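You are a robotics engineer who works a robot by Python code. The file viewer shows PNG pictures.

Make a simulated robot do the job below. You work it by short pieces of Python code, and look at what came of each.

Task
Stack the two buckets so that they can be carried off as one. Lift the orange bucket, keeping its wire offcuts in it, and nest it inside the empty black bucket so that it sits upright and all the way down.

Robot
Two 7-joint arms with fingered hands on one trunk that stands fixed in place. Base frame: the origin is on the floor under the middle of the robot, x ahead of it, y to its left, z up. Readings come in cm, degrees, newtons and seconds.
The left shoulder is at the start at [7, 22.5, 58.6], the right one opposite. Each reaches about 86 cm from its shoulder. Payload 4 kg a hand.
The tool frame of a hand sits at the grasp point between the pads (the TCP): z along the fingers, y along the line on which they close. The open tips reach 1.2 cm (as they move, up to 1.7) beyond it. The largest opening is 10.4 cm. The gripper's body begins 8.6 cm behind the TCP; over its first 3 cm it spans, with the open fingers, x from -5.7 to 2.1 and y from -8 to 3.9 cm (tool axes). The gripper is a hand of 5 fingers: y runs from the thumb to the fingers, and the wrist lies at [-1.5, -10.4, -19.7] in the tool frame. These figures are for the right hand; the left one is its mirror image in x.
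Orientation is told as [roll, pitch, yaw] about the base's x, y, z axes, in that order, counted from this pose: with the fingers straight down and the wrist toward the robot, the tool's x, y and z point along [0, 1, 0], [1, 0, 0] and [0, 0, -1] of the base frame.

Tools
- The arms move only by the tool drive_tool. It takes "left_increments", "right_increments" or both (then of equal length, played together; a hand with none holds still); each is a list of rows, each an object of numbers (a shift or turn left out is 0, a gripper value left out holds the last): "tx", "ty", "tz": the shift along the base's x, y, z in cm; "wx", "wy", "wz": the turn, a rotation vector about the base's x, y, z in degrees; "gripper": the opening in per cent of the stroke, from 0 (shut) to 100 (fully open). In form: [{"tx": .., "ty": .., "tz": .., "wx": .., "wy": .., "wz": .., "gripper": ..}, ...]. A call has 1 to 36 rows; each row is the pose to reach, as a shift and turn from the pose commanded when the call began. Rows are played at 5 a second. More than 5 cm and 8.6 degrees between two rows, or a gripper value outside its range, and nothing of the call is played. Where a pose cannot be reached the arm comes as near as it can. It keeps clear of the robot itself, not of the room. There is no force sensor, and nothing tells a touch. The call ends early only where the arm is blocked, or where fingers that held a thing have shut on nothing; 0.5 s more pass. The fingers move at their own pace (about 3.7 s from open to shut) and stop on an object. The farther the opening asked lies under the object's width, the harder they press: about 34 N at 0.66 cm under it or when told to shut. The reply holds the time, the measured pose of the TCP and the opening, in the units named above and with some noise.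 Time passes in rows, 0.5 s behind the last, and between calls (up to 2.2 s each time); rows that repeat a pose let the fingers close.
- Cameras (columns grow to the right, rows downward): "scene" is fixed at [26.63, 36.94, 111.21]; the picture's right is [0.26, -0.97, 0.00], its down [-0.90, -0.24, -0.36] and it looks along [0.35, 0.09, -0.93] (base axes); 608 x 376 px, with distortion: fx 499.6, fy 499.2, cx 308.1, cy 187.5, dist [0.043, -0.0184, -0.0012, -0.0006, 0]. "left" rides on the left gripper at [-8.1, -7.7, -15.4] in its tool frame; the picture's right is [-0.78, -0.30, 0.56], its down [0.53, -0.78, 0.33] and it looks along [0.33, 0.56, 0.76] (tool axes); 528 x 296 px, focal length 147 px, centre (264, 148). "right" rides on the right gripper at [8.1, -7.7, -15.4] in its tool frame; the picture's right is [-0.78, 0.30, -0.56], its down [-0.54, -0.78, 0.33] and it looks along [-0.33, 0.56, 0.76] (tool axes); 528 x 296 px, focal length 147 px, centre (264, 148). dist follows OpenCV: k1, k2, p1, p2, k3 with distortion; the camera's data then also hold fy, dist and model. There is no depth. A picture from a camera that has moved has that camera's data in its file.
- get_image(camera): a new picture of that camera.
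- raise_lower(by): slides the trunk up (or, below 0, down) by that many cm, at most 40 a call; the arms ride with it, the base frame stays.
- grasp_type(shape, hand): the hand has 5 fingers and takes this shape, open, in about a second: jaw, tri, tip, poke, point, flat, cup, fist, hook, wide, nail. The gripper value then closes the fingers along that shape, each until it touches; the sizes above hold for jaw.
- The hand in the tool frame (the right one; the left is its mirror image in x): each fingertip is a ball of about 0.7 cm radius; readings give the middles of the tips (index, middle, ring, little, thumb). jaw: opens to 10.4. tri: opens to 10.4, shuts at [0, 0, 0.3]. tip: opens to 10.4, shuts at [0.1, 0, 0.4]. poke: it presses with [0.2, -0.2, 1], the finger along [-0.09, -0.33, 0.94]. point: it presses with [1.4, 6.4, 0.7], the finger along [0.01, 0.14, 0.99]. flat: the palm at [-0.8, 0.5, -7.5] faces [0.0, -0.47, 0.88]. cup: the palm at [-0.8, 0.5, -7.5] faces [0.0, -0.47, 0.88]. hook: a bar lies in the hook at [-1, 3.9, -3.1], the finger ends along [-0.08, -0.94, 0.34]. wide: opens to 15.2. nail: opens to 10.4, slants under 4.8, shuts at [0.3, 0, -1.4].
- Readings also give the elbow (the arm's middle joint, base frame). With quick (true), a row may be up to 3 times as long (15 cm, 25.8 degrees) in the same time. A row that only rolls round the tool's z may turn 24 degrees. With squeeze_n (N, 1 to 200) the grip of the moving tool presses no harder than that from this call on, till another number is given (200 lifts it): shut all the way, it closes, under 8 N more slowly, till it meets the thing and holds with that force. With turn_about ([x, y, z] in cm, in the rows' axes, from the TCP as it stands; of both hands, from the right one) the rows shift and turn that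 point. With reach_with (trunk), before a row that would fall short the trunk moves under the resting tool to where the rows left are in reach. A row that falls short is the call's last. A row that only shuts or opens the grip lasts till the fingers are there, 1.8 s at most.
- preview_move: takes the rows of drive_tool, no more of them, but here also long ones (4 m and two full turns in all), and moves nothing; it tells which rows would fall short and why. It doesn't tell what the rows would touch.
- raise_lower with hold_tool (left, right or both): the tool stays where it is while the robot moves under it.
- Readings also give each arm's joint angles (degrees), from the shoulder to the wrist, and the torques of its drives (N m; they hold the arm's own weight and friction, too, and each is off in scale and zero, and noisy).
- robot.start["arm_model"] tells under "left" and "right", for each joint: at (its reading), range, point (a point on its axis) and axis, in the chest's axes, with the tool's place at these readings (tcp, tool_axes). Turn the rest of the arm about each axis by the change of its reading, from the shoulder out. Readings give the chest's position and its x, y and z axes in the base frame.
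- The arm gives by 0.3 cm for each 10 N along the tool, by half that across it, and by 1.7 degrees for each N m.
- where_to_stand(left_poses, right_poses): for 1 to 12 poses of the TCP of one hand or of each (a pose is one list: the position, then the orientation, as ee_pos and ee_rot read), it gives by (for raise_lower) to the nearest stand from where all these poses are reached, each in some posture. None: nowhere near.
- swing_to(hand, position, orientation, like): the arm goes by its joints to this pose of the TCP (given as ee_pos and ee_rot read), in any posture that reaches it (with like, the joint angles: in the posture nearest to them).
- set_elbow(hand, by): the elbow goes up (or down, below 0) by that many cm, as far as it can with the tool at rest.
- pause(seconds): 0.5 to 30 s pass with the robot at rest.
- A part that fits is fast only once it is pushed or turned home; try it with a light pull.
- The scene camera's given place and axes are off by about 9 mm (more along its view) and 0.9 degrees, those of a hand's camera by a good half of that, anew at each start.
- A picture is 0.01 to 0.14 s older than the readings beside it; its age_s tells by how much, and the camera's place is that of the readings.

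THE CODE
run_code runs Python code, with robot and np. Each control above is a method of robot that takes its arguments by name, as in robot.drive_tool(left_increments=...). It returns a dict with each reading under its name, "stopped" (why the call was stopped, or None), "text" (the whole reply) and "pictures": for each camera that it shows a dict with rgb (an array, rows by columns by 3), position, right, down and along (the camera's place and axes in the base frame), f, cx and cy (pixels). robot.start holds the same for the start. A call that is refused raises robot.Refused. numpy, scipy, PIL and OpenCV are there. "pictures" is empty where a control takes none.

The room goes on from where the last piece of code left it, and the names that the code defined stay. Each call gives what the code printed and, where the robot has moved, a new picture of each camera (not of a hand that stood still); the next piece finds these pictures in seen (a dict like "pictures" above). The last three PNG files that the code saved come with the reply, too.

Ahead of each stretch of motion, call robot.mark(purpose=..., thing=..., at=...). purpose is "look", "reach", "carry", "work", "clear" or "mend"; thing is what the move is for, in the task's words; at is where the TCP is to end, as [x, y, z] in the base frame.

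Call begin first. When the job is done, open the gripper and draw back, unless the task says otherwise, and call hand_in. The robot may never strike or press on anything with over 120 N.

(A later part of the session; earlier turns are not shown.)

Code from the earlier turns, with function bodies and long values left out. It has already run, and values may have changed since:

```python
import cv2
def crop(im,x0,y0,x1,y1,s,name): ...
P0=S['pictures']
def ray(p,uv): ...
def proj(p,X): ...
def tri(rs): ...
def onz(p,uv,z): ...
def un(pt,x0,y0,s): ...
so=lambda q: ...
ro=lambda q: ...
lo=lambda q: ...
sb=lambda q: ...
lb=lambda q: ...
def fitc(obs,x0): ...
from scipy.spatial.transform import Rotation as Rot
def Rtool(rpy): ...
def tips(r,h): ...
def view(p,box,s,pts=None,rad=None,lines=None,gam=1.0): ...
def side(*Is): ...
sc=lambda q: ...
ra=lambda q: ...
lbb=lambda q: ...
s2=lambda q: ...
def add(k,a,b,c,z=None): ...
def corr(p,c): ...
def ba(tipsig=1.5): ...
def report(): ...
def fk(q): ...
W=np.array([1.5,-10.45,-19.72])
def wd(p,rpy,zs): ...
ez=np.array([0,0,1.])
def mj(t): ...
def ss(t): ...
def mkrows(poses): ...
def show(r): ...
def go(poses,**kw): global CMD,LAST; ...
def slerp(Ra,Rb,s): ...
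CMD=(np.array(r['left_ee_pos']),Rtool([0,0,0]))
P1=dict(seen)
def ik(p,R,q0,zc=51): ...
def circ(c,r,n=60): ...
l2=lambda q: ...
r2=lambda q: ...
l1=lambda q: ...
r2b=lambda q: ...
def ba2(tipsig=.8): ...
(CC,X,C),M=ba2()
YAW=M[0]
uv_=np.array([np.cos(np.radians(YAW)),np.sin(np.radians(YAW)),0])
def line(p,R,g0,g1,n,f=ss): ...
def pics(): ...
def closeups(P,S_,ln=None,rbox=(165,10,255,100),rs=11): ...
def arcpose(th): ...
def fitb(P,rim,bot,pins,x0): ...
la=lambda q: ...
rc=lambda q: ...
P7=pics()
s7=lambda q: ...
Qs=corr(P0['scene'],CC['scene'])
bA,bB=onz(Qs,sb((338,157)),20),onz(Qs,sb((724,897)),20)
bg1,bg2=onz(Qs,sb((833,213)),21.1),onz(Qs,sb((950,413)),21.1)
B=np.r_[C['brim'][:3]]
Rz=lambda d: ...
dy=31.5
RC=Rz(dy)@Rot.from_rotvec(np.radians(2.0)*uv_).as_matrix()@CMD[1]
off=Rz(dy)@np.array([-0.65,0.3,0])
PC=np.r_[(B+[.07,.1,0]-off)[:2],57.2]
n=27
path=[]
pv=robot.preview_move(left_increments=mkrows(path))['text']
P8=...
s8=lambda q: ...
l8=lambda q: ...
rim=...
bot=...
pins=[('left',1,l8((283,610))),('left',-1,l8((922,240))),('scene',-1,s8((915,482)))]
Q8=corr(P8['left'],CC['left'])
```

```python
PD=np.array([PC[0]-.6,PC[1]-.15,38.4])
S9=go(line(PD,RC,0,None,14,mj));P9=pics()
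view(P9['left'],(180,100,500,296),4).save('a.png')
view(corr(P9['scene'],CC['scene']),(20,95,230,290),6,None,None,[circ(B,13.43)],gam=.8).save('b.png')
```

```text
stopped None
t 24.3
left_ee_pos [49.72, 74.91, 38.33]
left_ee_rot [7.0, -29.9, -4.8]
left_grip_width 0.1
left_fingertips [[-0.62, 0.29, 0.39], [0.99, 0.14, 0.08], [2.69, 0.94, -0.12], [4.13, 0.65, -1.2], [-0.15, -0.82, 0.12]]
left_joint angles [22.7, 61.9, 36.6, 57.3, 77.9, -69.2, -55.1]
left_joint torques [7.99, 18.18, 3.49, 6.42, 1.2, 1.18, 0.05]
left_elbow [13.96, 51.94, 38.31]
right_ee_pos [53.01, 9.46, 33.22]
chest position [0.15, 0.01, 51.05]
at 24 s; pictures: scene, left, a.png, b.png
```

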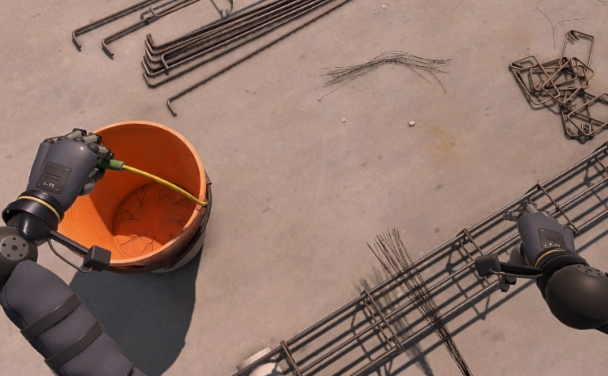

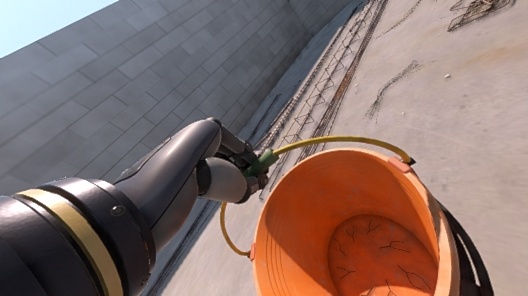

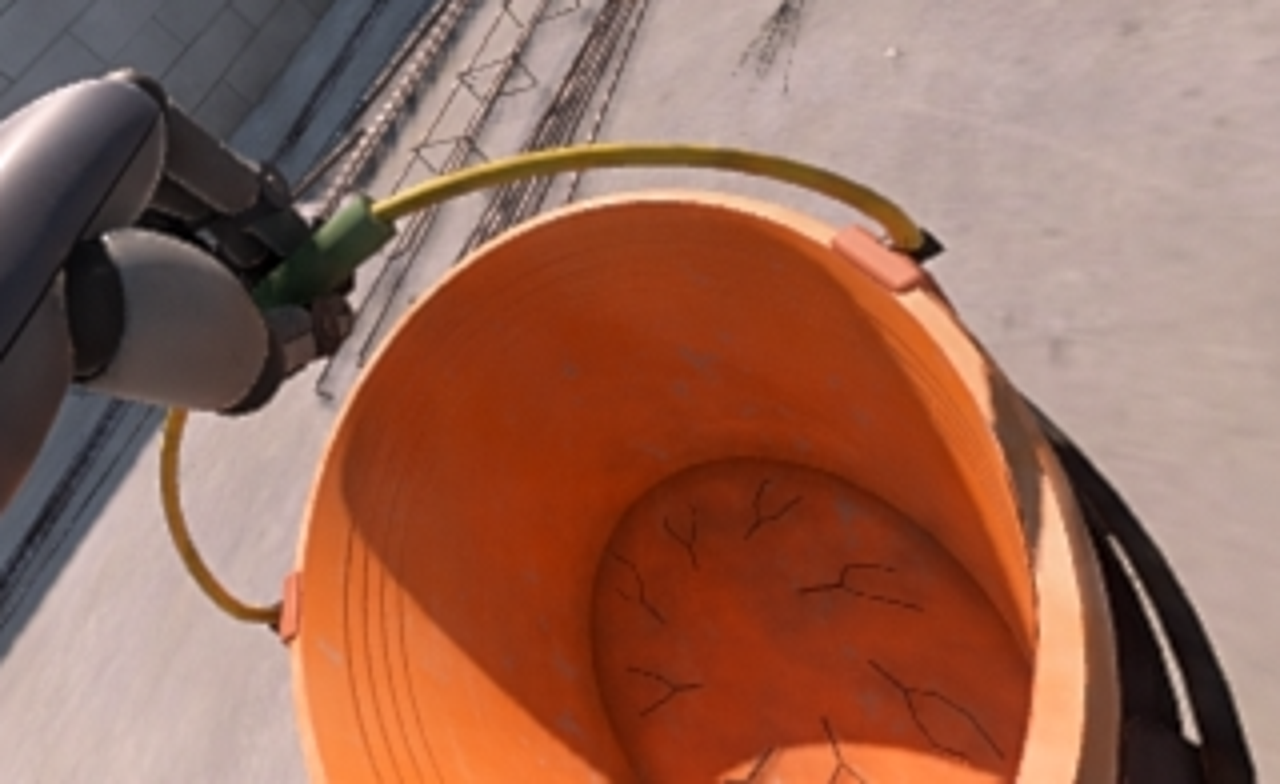

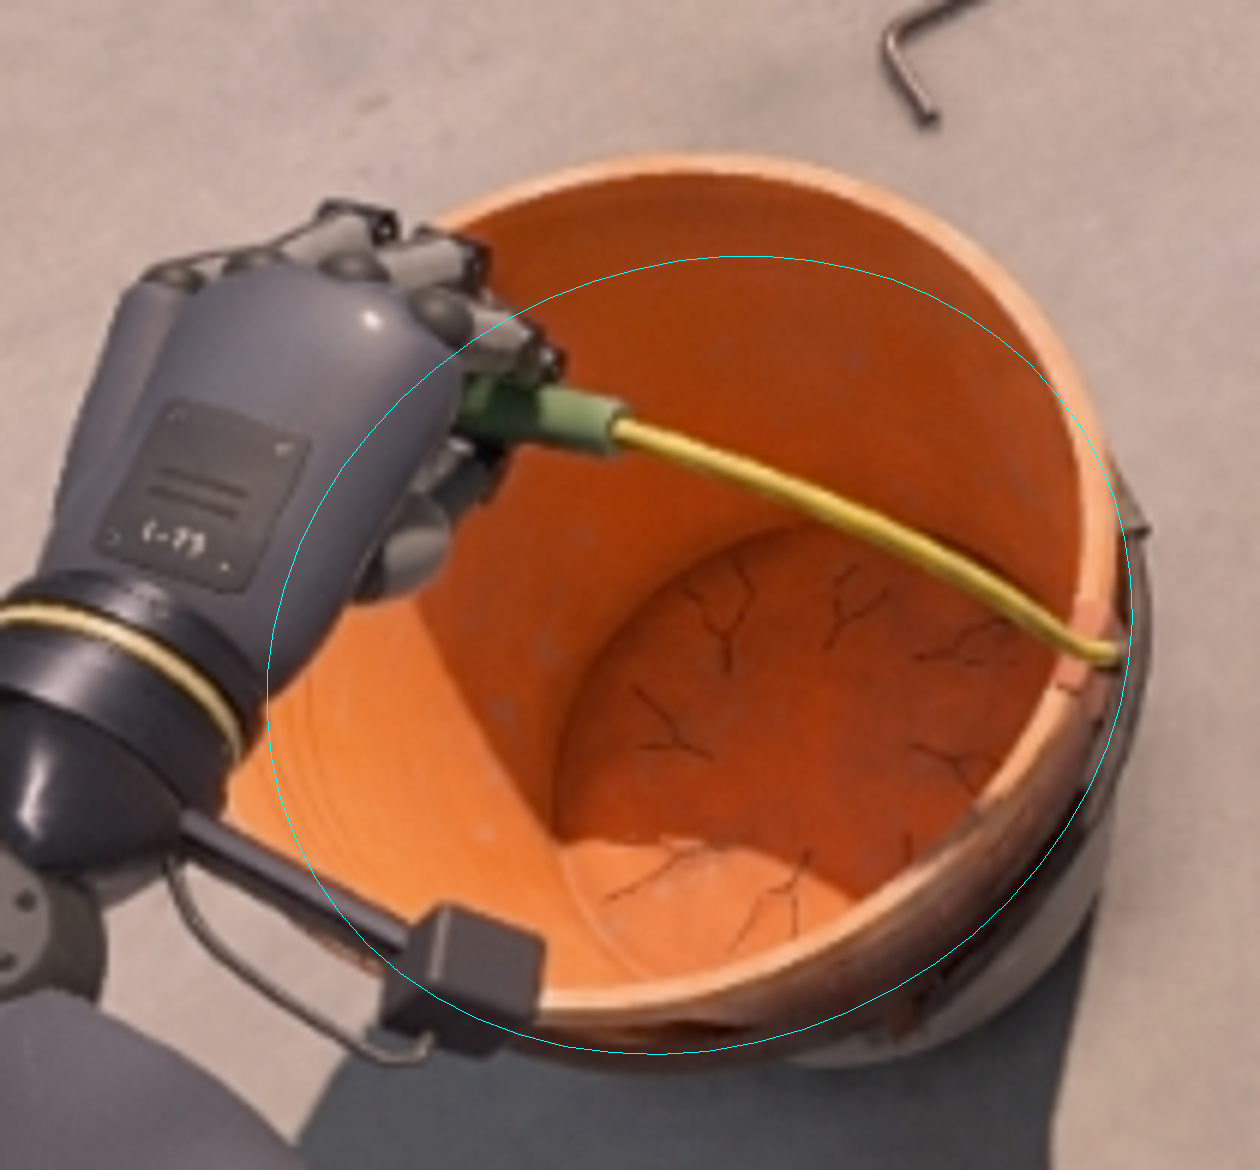

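```python
S10=go(line(PD-[0,0,3.8],RC,0,None,7,ss));P10=pics()
def two(P):
    view(P['left'],(180,100,500,296),4).save('a.png')
    view(corr(P['scene'],CC['scene']),(20,95,230,290),6,None,None,[circ(B,13.43)],gam=.8).save('b.png')
two(P10)
```

```text
stopped None
t 26.2
left_ee_pos [49.86, 74.97, 34.59]
left_ee_rot [6.9, -29.9, -4.8]
left_grip_width 0.01
left_fingertips [[-0.59, 0.37, 0.48], [1.03, 0.31, 0.19], [2.69, 0.94, -0.12], [4.21, 0.48, -1.18], [0.18, -0.31, 0.07]]
left_joint angles [20.6, 58.9, 38.6, 56.0, 78.0, -67.5, -59.1]
left_joint torques [6.77, 16.57, 2.45, 5.78, 0.76, 0.78, 0.02]
left_elbow [14.2, 51.17, 36.71]
right_ee_pos [52.99, 9.43, 33.28]
chest position [0.14, -0.01, 51.05]
at 26 s; pictures: scene, left, a.png, b.png
```

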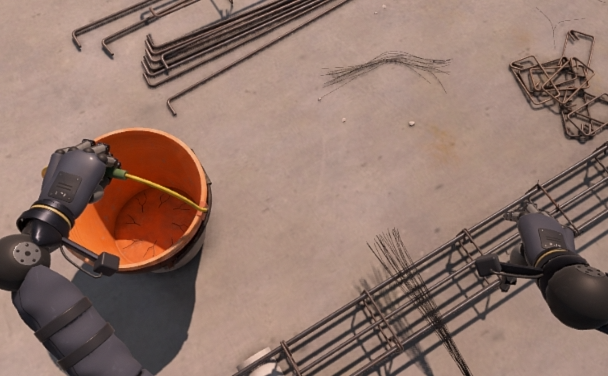

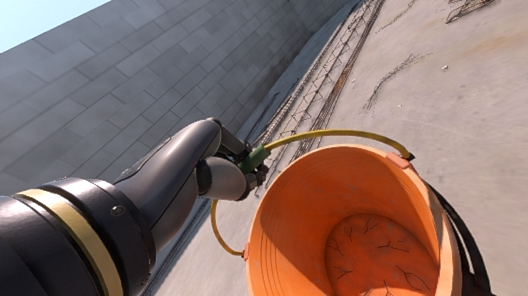

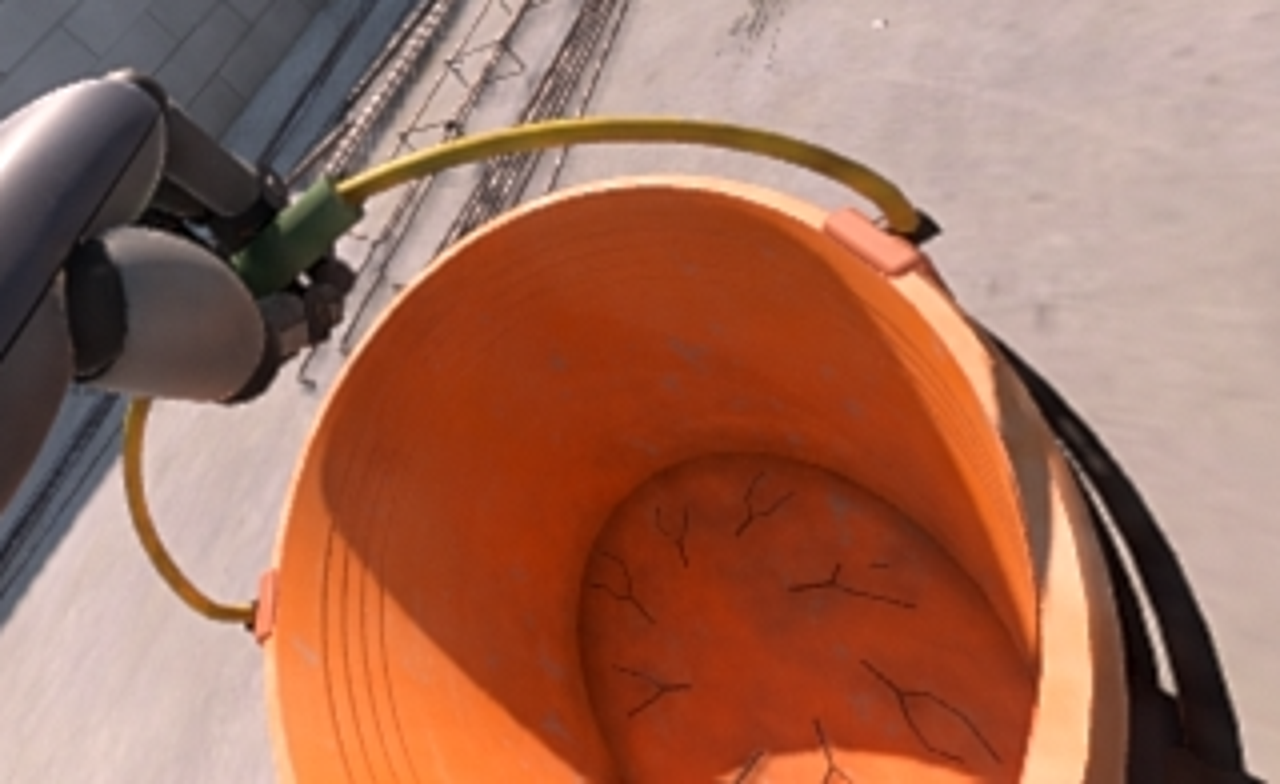

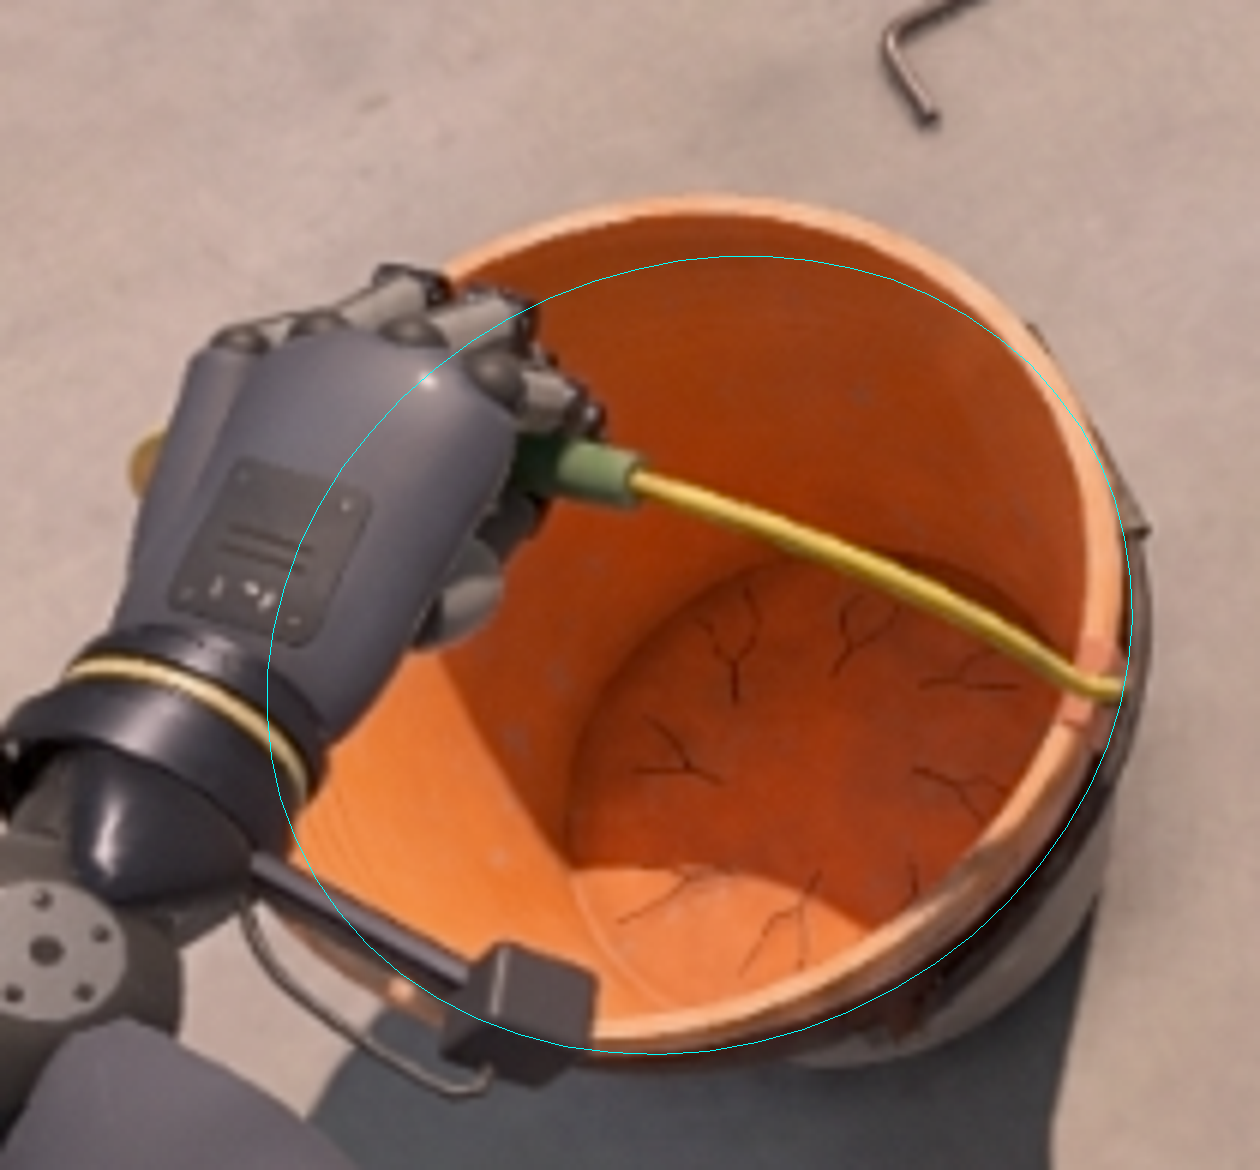

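```python
s10=lambda q:un(q,20,95,6)
rim=[('left',l8(q)) for q in [(284,770),(280,540),(318,410),(400,295),(520,212),(660,182),(790,205),(950,325),(1030,470),(1066,650),(1058,770)]]+[('scene',s10(q)) for q in [(470,263),(590,217),(720,203),(860,229),(990,315),(1075,440),(1105,570),(1045,780),(950,900),(820,983),(700,1022),(610,1030)]]
bot=[('left',l8(q)) for q in [(603,750),(580,620),(625,500),(740,452),(880,493),(990,595)]]+[('scene',s10(q)) for q in [(610,955),(567,820),(600,700),(700,595),(830,551),(970,570),(1050,630)]]
pins=[('left',1,l8((255,614))),('left',-1,l8((917,228))),('scene',-1,s10((1118,690)))]
xb=fitb(P10,rim,bot,pins,[50,75,24,0,0,0])
rim9=[('left',l8(q)) for q in [(314,770),(303,540),(345,400),(425,293),(540,219),(670,194),(790,216),(950,338),(1027,480),(1060,650),(1052,770)]]+[('scene',s10(q)) for q in [(460,218),(580,174),(710,163),(850,190),(980,275),(1068,400),(1100,540),(1035,750),(940,872),(810,955),(690,992),(570,1000)]]
bot9=[('left',l8(q)) for q in [(616,750),(591,620),(635,503),(750,457),(880,494),(990,594)]]+[('scene',s10(q)) for q in [(600,930),(553,800),(587,675),(690,565),(780,527),(970,548),(1040,600)]]
pins9=[('left',1,l8((280,614))),('left',-1,l8((922,245))),('scene',-1,s10((1115,655)))]
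_=fitb(P9,rim9,bot9,pins9,[50,75,27,0,0,0])
Q10=corr(P10['left'],CC['left'])
g2=tri([ray(Q10,l8((343,197))),ray(Qs,s10((634,481)))]);print(g2,CMD[1].T@(g2[0]-S10['left_ee_pos']))
view(P10['scene'],(120,170,225,280),10,gam=.5).save('a.png')
view(P10['left'],(390,140,510,296),7,gam=.5).save('b.png')
```

```text
rim [49.15 75.04 24.55] rpy [-0.7   0.3   2.06] bottom [49.06 74.79  4.45] rms 0.14
rim [49.49 74.94 26.96] rpy [-0.76  0.32  2.19] bottom [49.39 74.67  6.86] rms 0.17
(array([48.71, 71.34, 37.16]), [0.06, 0.06]) [-3.35  0.56 -3.1 ]
at 26 s; pictures: a.png, b.png
```

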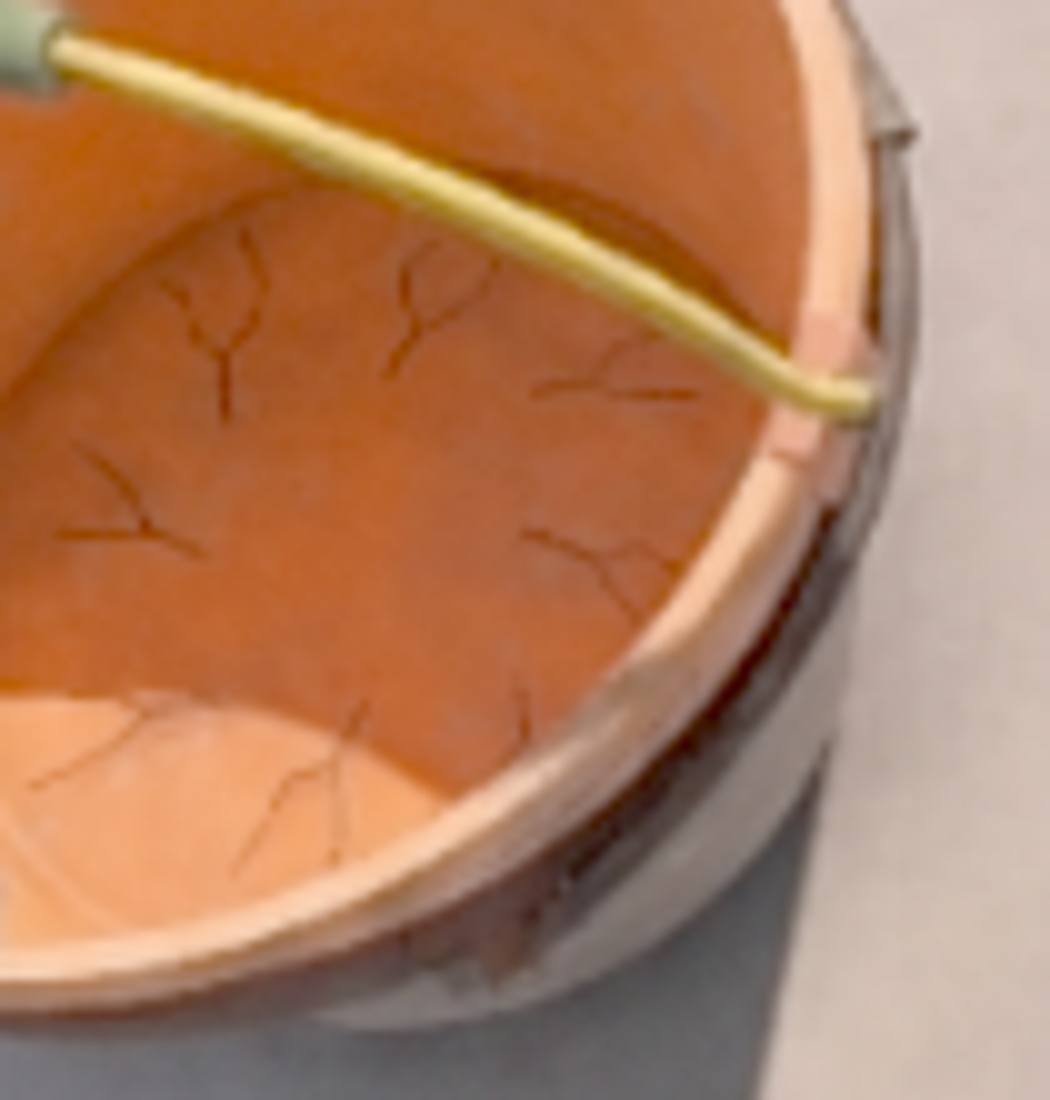

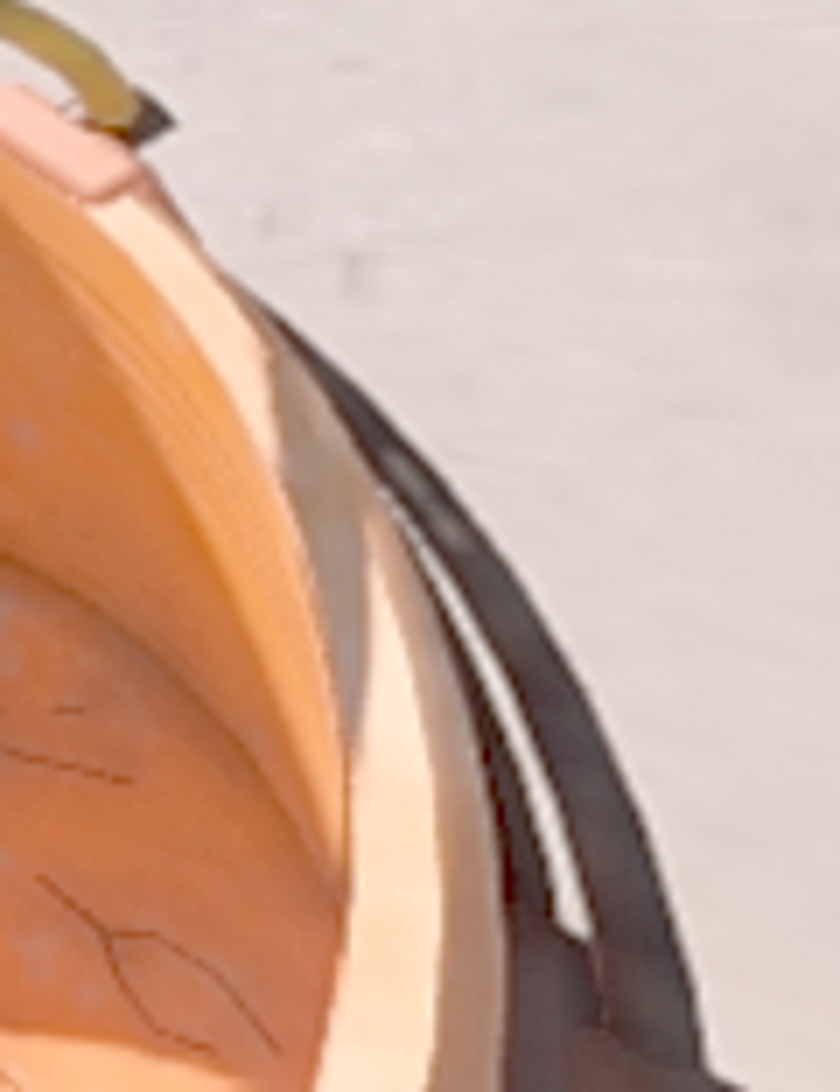

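```python
x7=np.array([67.79,34.66,26.91,-2.72,.71,-32.62]);R7=Rot.from_euler('xyz',x7[3:],degrees=True).as_matrix()
Qr7=corr(P7['right'],CC['right'])
def sil(Q,uv,c,R,k=.177):
    o,d=ray(Q,uv);o=R.T@(o-c);d=R.T@d;t=np.linspace(5,140,6000);Y=o+t[:,None]*d
    f=np.hypot(Y[:,0],Y[:,1])-k*Y[:,2];i=f.argmin();return f[i].round(2),Y[i,2].round(1)
for q in [(320,390),(380,446),(450,514),(1030,512),(990,565),(950,612)]:print('outer r at rim level, depth',sil(Qr7,rc(q),x7[:3],R7))
Rb=Rot.from_euler('xyz',xb[3:],degrees=True).as_matrix()
for q in [(1040,650),(1090,650),(1032,770),(1088,770),(660,177),(660,189)]:
    o,d=ray(Q10,l8(q));Y=o+d*((xb[:3]-o)@Rb[:,2])/(d@Rb[:,2]);print(q,np.linalg.norm(Y-xb[:3]).round(2))
lines=[np.array([x7[:3]+R7@[-1.6,-14,-h],x7[:3]+R7@[1.6,-14,-h]]) for h in (0,1,2,3)]
side(view(Qr7,(170,85,215,125),14,gam=.8),view(Qr7,(170,85,215,125),14,None,None,lines,gam=.8)).save('a.png')
Ro=Rz(YAW);lines=[np.array([C['orim'][:3]+Ro@[-1.6,-14,-h],C['orim'][:3]+Ro@[-1.6,-13,-h]]) for h in (0,1,2,3)]
Q1=corr(P1['left'],CC['left'])
side(view(Q1,(325,55,360,90),18),view(Q1,(325,55,360,90),18,None,None,lines)).save('b.png')
view(Qs,(170,135,225,200),16,None,None,[circ(B,r_,300) for r_ in (12.9,13.85)]+[circ(B+[0,0,1],r_,300) for r_ in (12.27,)],gam=.5).save('c.png')
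```

```text
outer r at rim level, depth (np.float64(13.28), np.float64(-7.2))
outer r at rim level, depth (np.float64(13.28), np.float64(-9.7))
outer r at rim level, depth (np.float64(13.34), np.float64(-13.5))
outer r at rim level, depth (np.float64(13.4), np.float64(-8.3))
outer r at rim level, depth (np.float64(13.5), np.float64(-13.4))
outer r at rim level, depth (np.float64(13.44), np.float64(-19.4))
(1040, 650) 12.92
(1090, 650) 13.5
(1032, 770) 13.0
(1088, 770) 13.55
(660, 177) 13.41
(660, 189) 12.76
at 26 s; pictures: a.png, b.png, c.png
```

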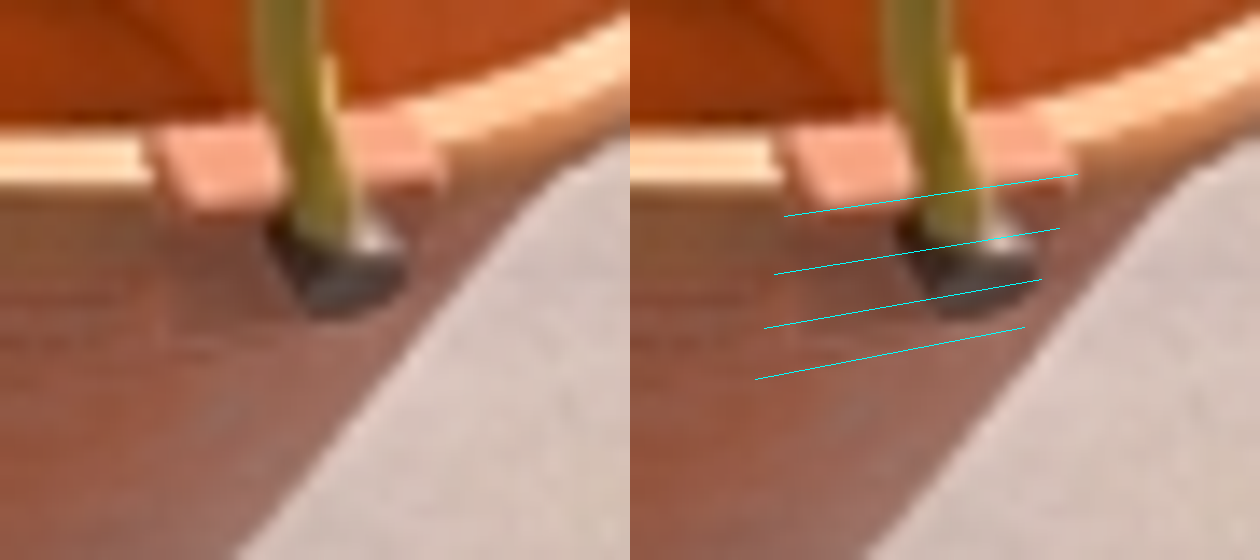

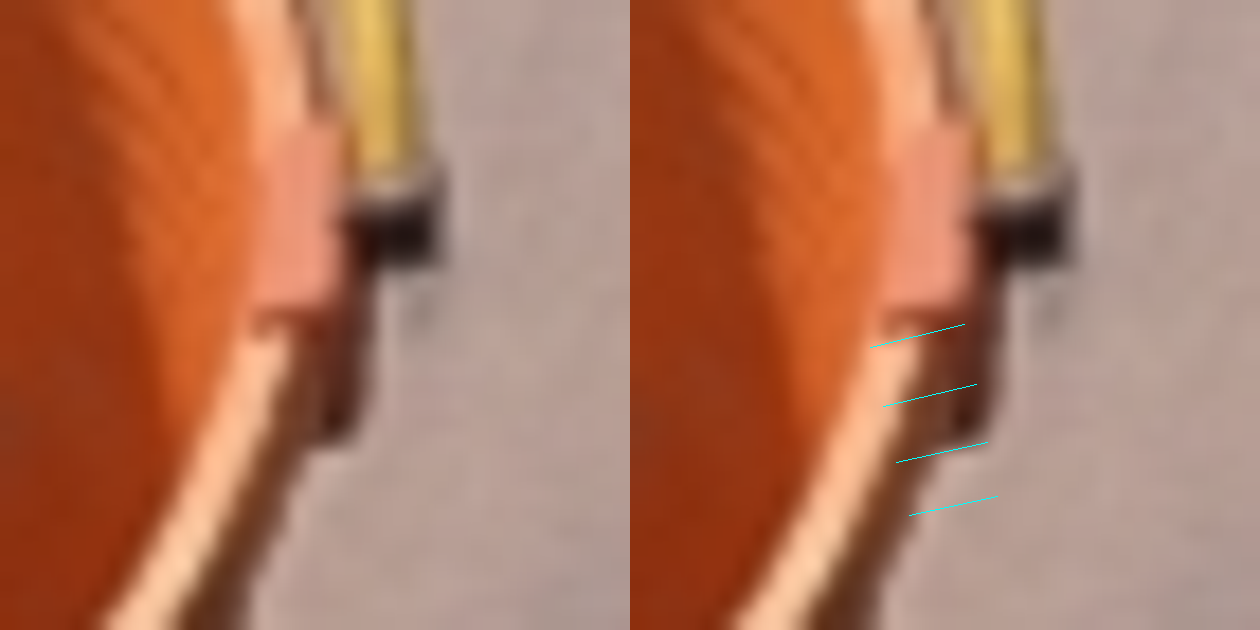

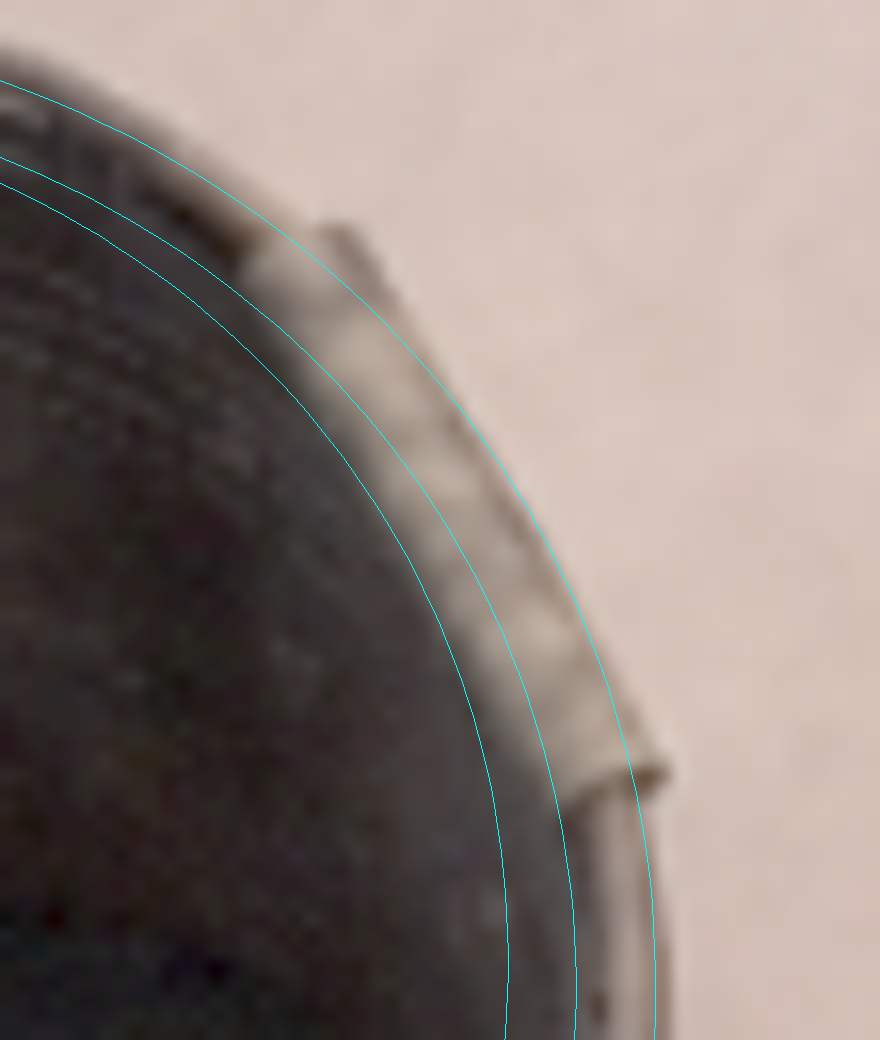

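```python
PP=CMD[0]+[.9,0,-3.7]
robot.mark(purpose='work',thing='orange bucket (press it home)',at=PP.tolist())
S11=go(line(PP,RC,0,None,7,ss));P11=pics()
two(P11)
def Jv(q):
    q=np.array(q,float);return np.array([(fk(q+np.eye(7)[i]*.01)[0]-fk(q)[0])/np.radians(.01)/100 for i in range(7)])
def dF(a,b): return np.linalg.lstsq(Jv(b['left_joint angles']),np.array(b['left_joint torques'])-a['left_joint torques'],rcond=None)[0]
print(dF(S10,S9),dF(S10,S11))
```

```text
stopped None
t 28.1
left_ee_pos [50.63, 74.99, 31.04]
left_ee_rot [7.0, -30.0, -4.8]
left_grip_width 0.23
left_fingertips [[-0.59, 0.37, 0.48], [1.15, 0.56, 0.39], [2.74, 1.03, 0.06], [4.27, 0.56, -1.24], [0.02, -0.77, 0.08]]
left_joint angles [21.5, 56.4, 37.7, 52.4, 78.1, -65.1, -63.8]
left_joint torques [7.17, 16.02, 1.72, 4.94, 0.4, 0.38, -0.03]
left_elbow [14.84, 50.7, 35.67]
right_ee_pos [52.99, 9.43, 33.3]
chest position [0.03, 0.08, 51.19]
[-0.42  0.6   2.87] [ 1.72  0.58 -1.26]
at 28 s; pictures: scene, left, a.png, b.png
```

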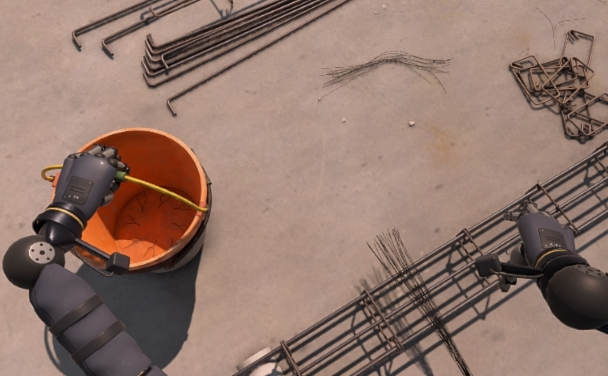

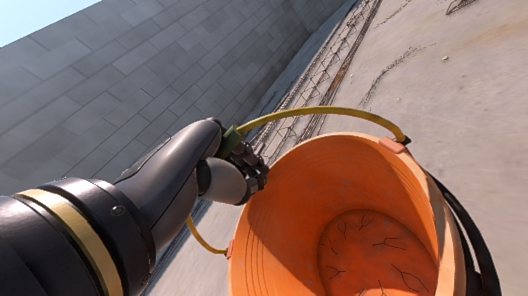

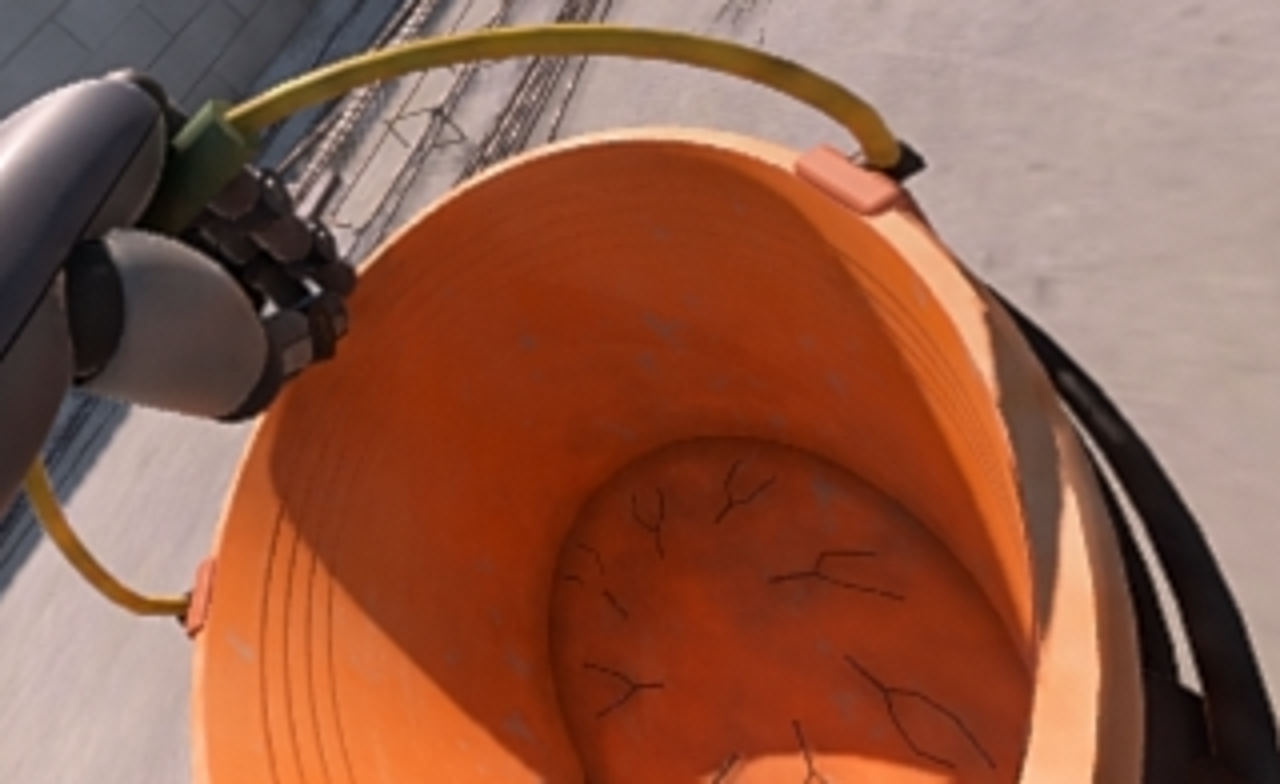

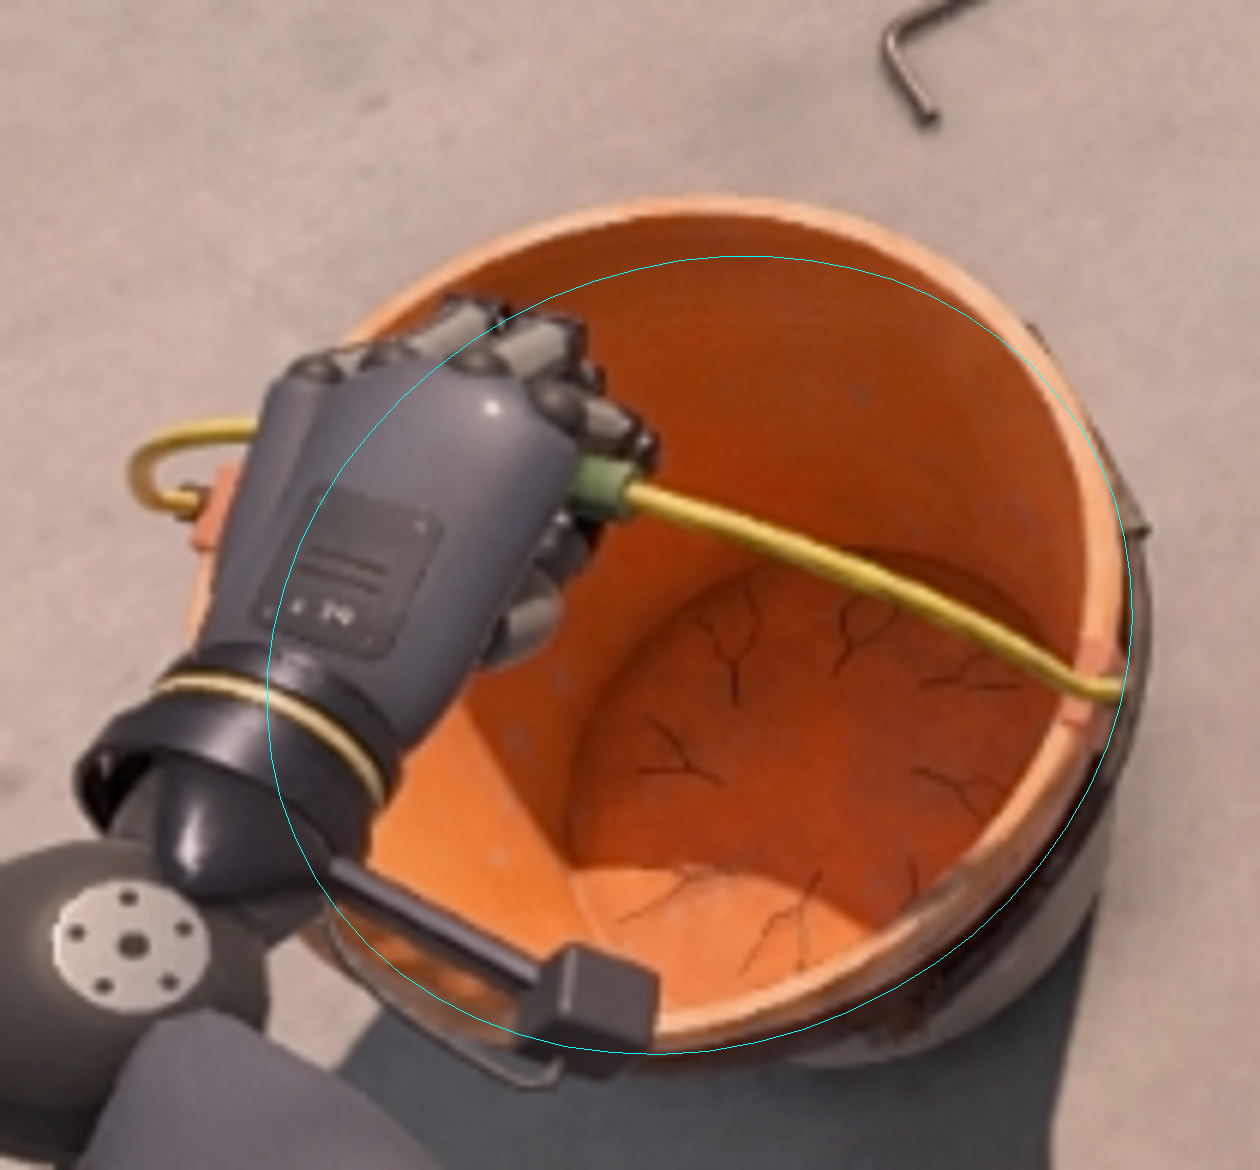

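```python
PP=CMD[0]+[0,0,-.55]
robot.mark(purpose='work',thing='orange bucket (press it home)',at=PP.tolist())
S12=go(line(PP,RC,0,None,2,ss));P12=pics()
two(P12);print(PP,dF(S10,S12))
def shift(Pa,Pb,box):
    x0,y0,x1,y1=box;a,b=[cv2.GaussianBlur(cv2.cvtColor(p['scene']['rgb'],cv2.COLOR_RGB2GRAY).astype(np.float32),(0,0),.8)[y0:y1,x0:x1] for p in (Pa,Pb)]
    return cv2.findTransformECC(a,b,np.eye(2,3,dtype=np.float32),cv2.MOTION_TRANSLATION)[1][:,2]
print('rim shift px',shift(P10,P11,(120,120,195,160)),shift(P10,P12,(120,120,195,160)))
```

```text
stopped None
t 29.0
left_ee_pos [50.74, 75.01, 30.89]
left_ee_rot [7.0, -30.0, -4.5]
left_grip_width 0.0
left_fingertips [[-0.51, 0.53, 0.51], [1.06, 0.31, 0.38], [2.7, 0.42, -0.04], [4.21, 0.42, -1.19], [-0.01, -0.7, 0.32]]
left_joint angles [21.3, 56.3, 37.9, 52.3, 78.2, -65.1, -63.9]
left_joint torques [5.17, 13.52, 0.46, 3.42, -0.1, -0.19, -0.16]
left_elbow [14.72, 50.48, 35.57]
right_ee_pos [52.96, 9.39, 33.29]
chest position [0.01, 0.05, 51.19]
[50.54 74.97 30.35] [ 1.72 -0.22 -5.77]
rim shift px [-0.13 -0.05] [-0.05 -0.04]
at 29 s; pictures: scene, a.png, b.png
```

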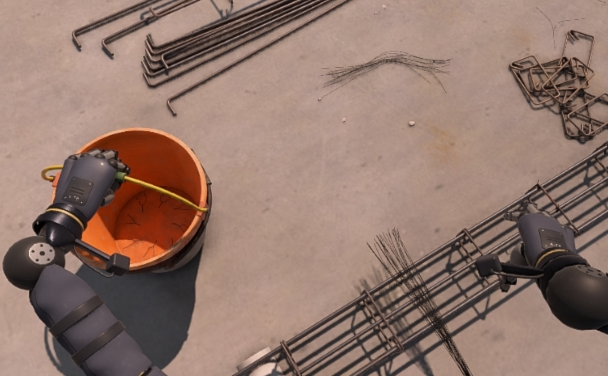

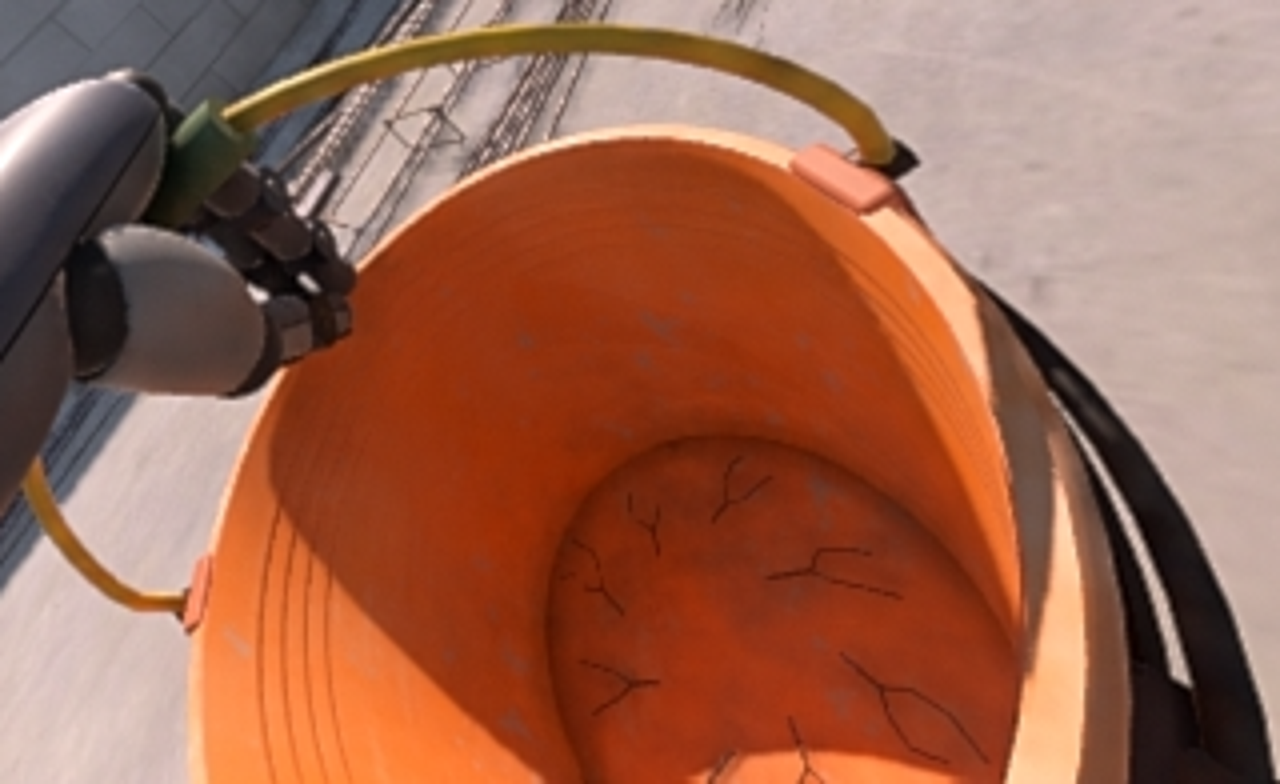

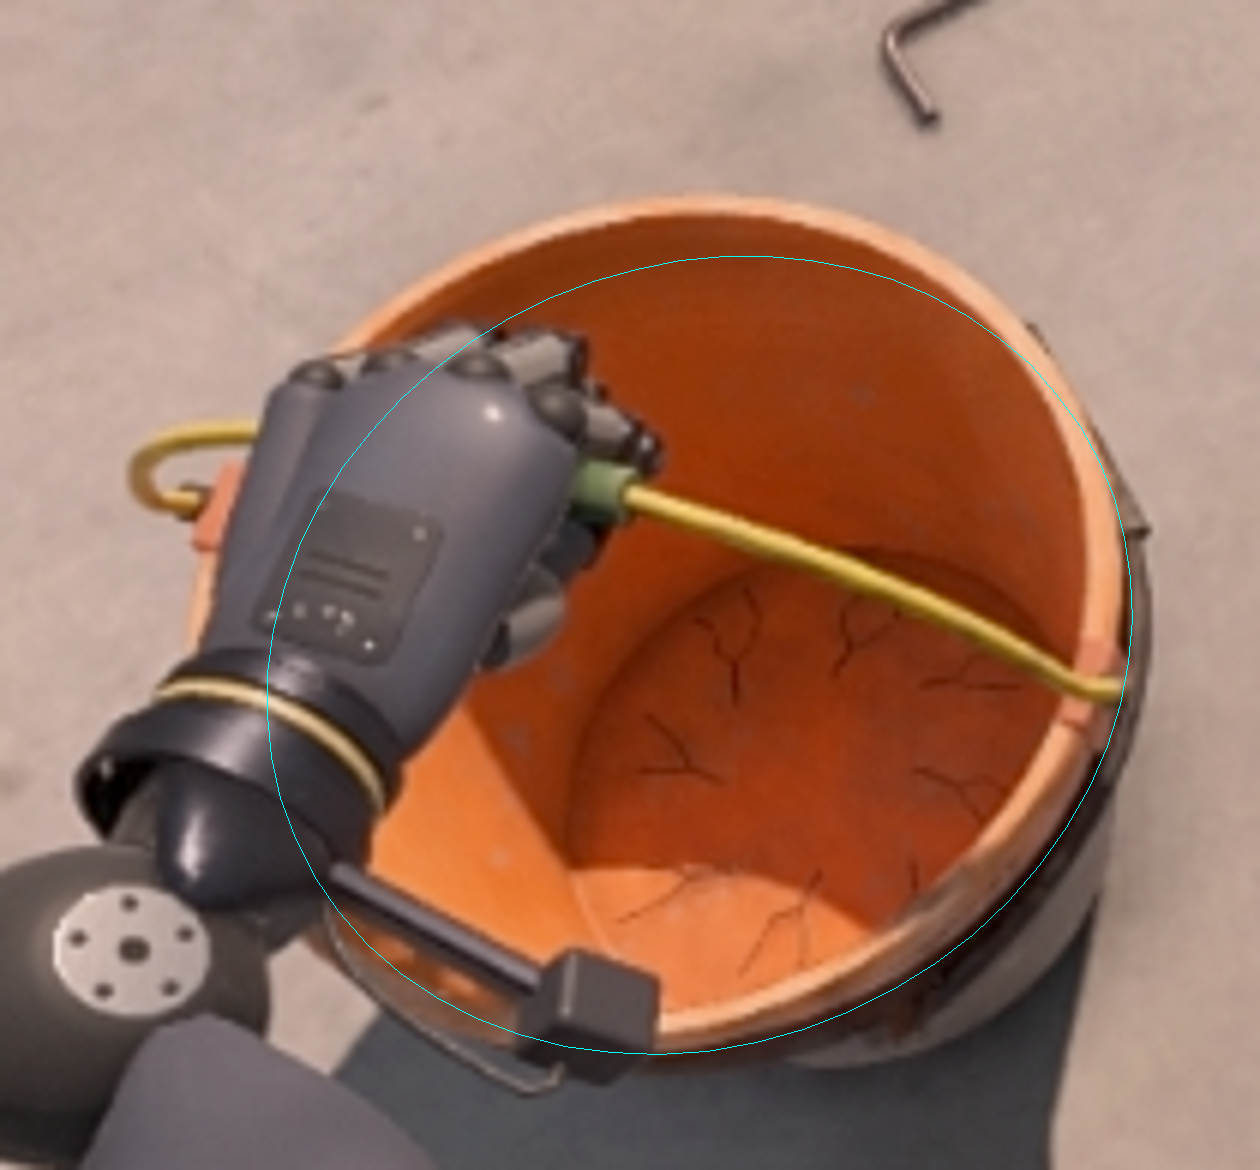

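```python
O2=xb[:3]-[0,0,.7];u2=Rz(2)@[1,0,0];RB2=13.25
RE=Rtool([3,-14,1])
def fold(th):
    s=(th-94)/66;R=slerp(RC,RE,s)
    gt=np.array([.75,np.interp(th,[94,115,160],[1.3,.6,0]),np.interp(th,[94,100,115,160],[-6.5,-5.4,-4.0,-2.0])])
    return (O2+RB2*(np.cos(np.radians(th))*u2+np.sin(np.radians(th))*ez)-R@gt,R,None)
for th in (94,100,115,130,145,160):print(th,fold(th)[0])
robot.mark(purpose='work',thing='orange bucket (lay its bail down)',at=fold(160)[0].tolist())
n=5
S13=go([fold(94+22*ss(i/n)) for i in range(1,n+1)]);P13=pics();two(P13)
print('rim shift px',shift(P10,P13,(120,120,195,160)))
```

```text
94 [50.37 74.9  30.75]
100 [48.48 74.73 31.59]
115 [44.7  74.43 31.93]
130 [41.49 74.24 30.7 ]
145 [38.94 74.08 28.81]
160 [37.21 73.97 26.41]
stopped stopped in row 1 (left hand): the held thing left the tool; the commanded pose is now the measured one
t 29.8
left_ee_pos [50.73, 75.0, 30.93]
left_ee_rot [6.6, -29.9, -4.4]
left_grip_width 0.0
left_fingertips [[-0.59, 0.09, 0.4], [1.12, 0.07, 0.39], [2.76, 0.05, -0.03], [4.36, 0.25, -1.24], [0.11, -0.72, 0.25]]
left_joint angles [21.3, 56.4, 37.9, 52.4, 78.1, -65.3, -63.6]
left_joint torques [5.84, 15.29, 2.13, 4.74, 0.39, 0.44, -0.17]
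left_elbow [14.82, 50.89, 35.55]
right_ee_pos [52.97, 9.39, 33.27]
chest position [0.03, 0.08, 51.17]
t: 29.8
left_ee_pos: [50.73, 75.0, 30.93]
left_ee_rot: [6.6, -29.9, -4.4]
left_grip_width: 0.0
left_shape: jaw
left_fingertips: [[-0.59, 0.09, 0.4], [1.12, 0.07, 0.39], [2.76, 0.05, -0.03], [4.36, 0.25, -1.24], [0.11, -0.72, 0.25]]
left_joint angles: [21.3, 56.4, 37.9, 52.4, 78.1, -65.3, -63.6]
left_joint torques: [5.84, 15.29, 2.13, 4.74, 0.39, 0.44, -0.17]
left_elbow: [14.82, 50.89, 35.55]
right_ee_pos: [52.97, 9.39, 33.27]
right_ee_rot: [0.1, 0.0, 0.0]
right_grip_width: 10.37
right_shape: jaw
right_fingertips: [[0.61, 5.8, 0.29], [-1.13, 5.91, 0.35], [-2.81, 5.88, 0.0], [-4.34, 5.67, -1.89], [-0.01, -5.83, 0.19]]
right_joint angles: [100.9, 3.9, -98.6, 93.6, -116.9, 82.1, -86.5]
right_joint torques: [18.55, 0.88, 5.54, -0.63, -0.4, 0.31, 0.08]
right_elbow: [39.3, -22.94, 56.96]
left joints allow a turn about the tool's z of: [20.0, -170.0]
trunk travel left (down, up): [-0.7, 93.3]
chest position: [0.03, 0.08, 51.17]
chest axes: [[1.0, -0.0001, 0.0002], [0.0001, 1.0, 0.0002], [-0.0002, -0.0002, 1.0]]
stopped in row 1 (left hand): the held thing left the tool; the commanded pose is now the measured one
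rim shift px [-0.02 -0.02]
at 30 s; pictures: scene, a.png, b.png
```

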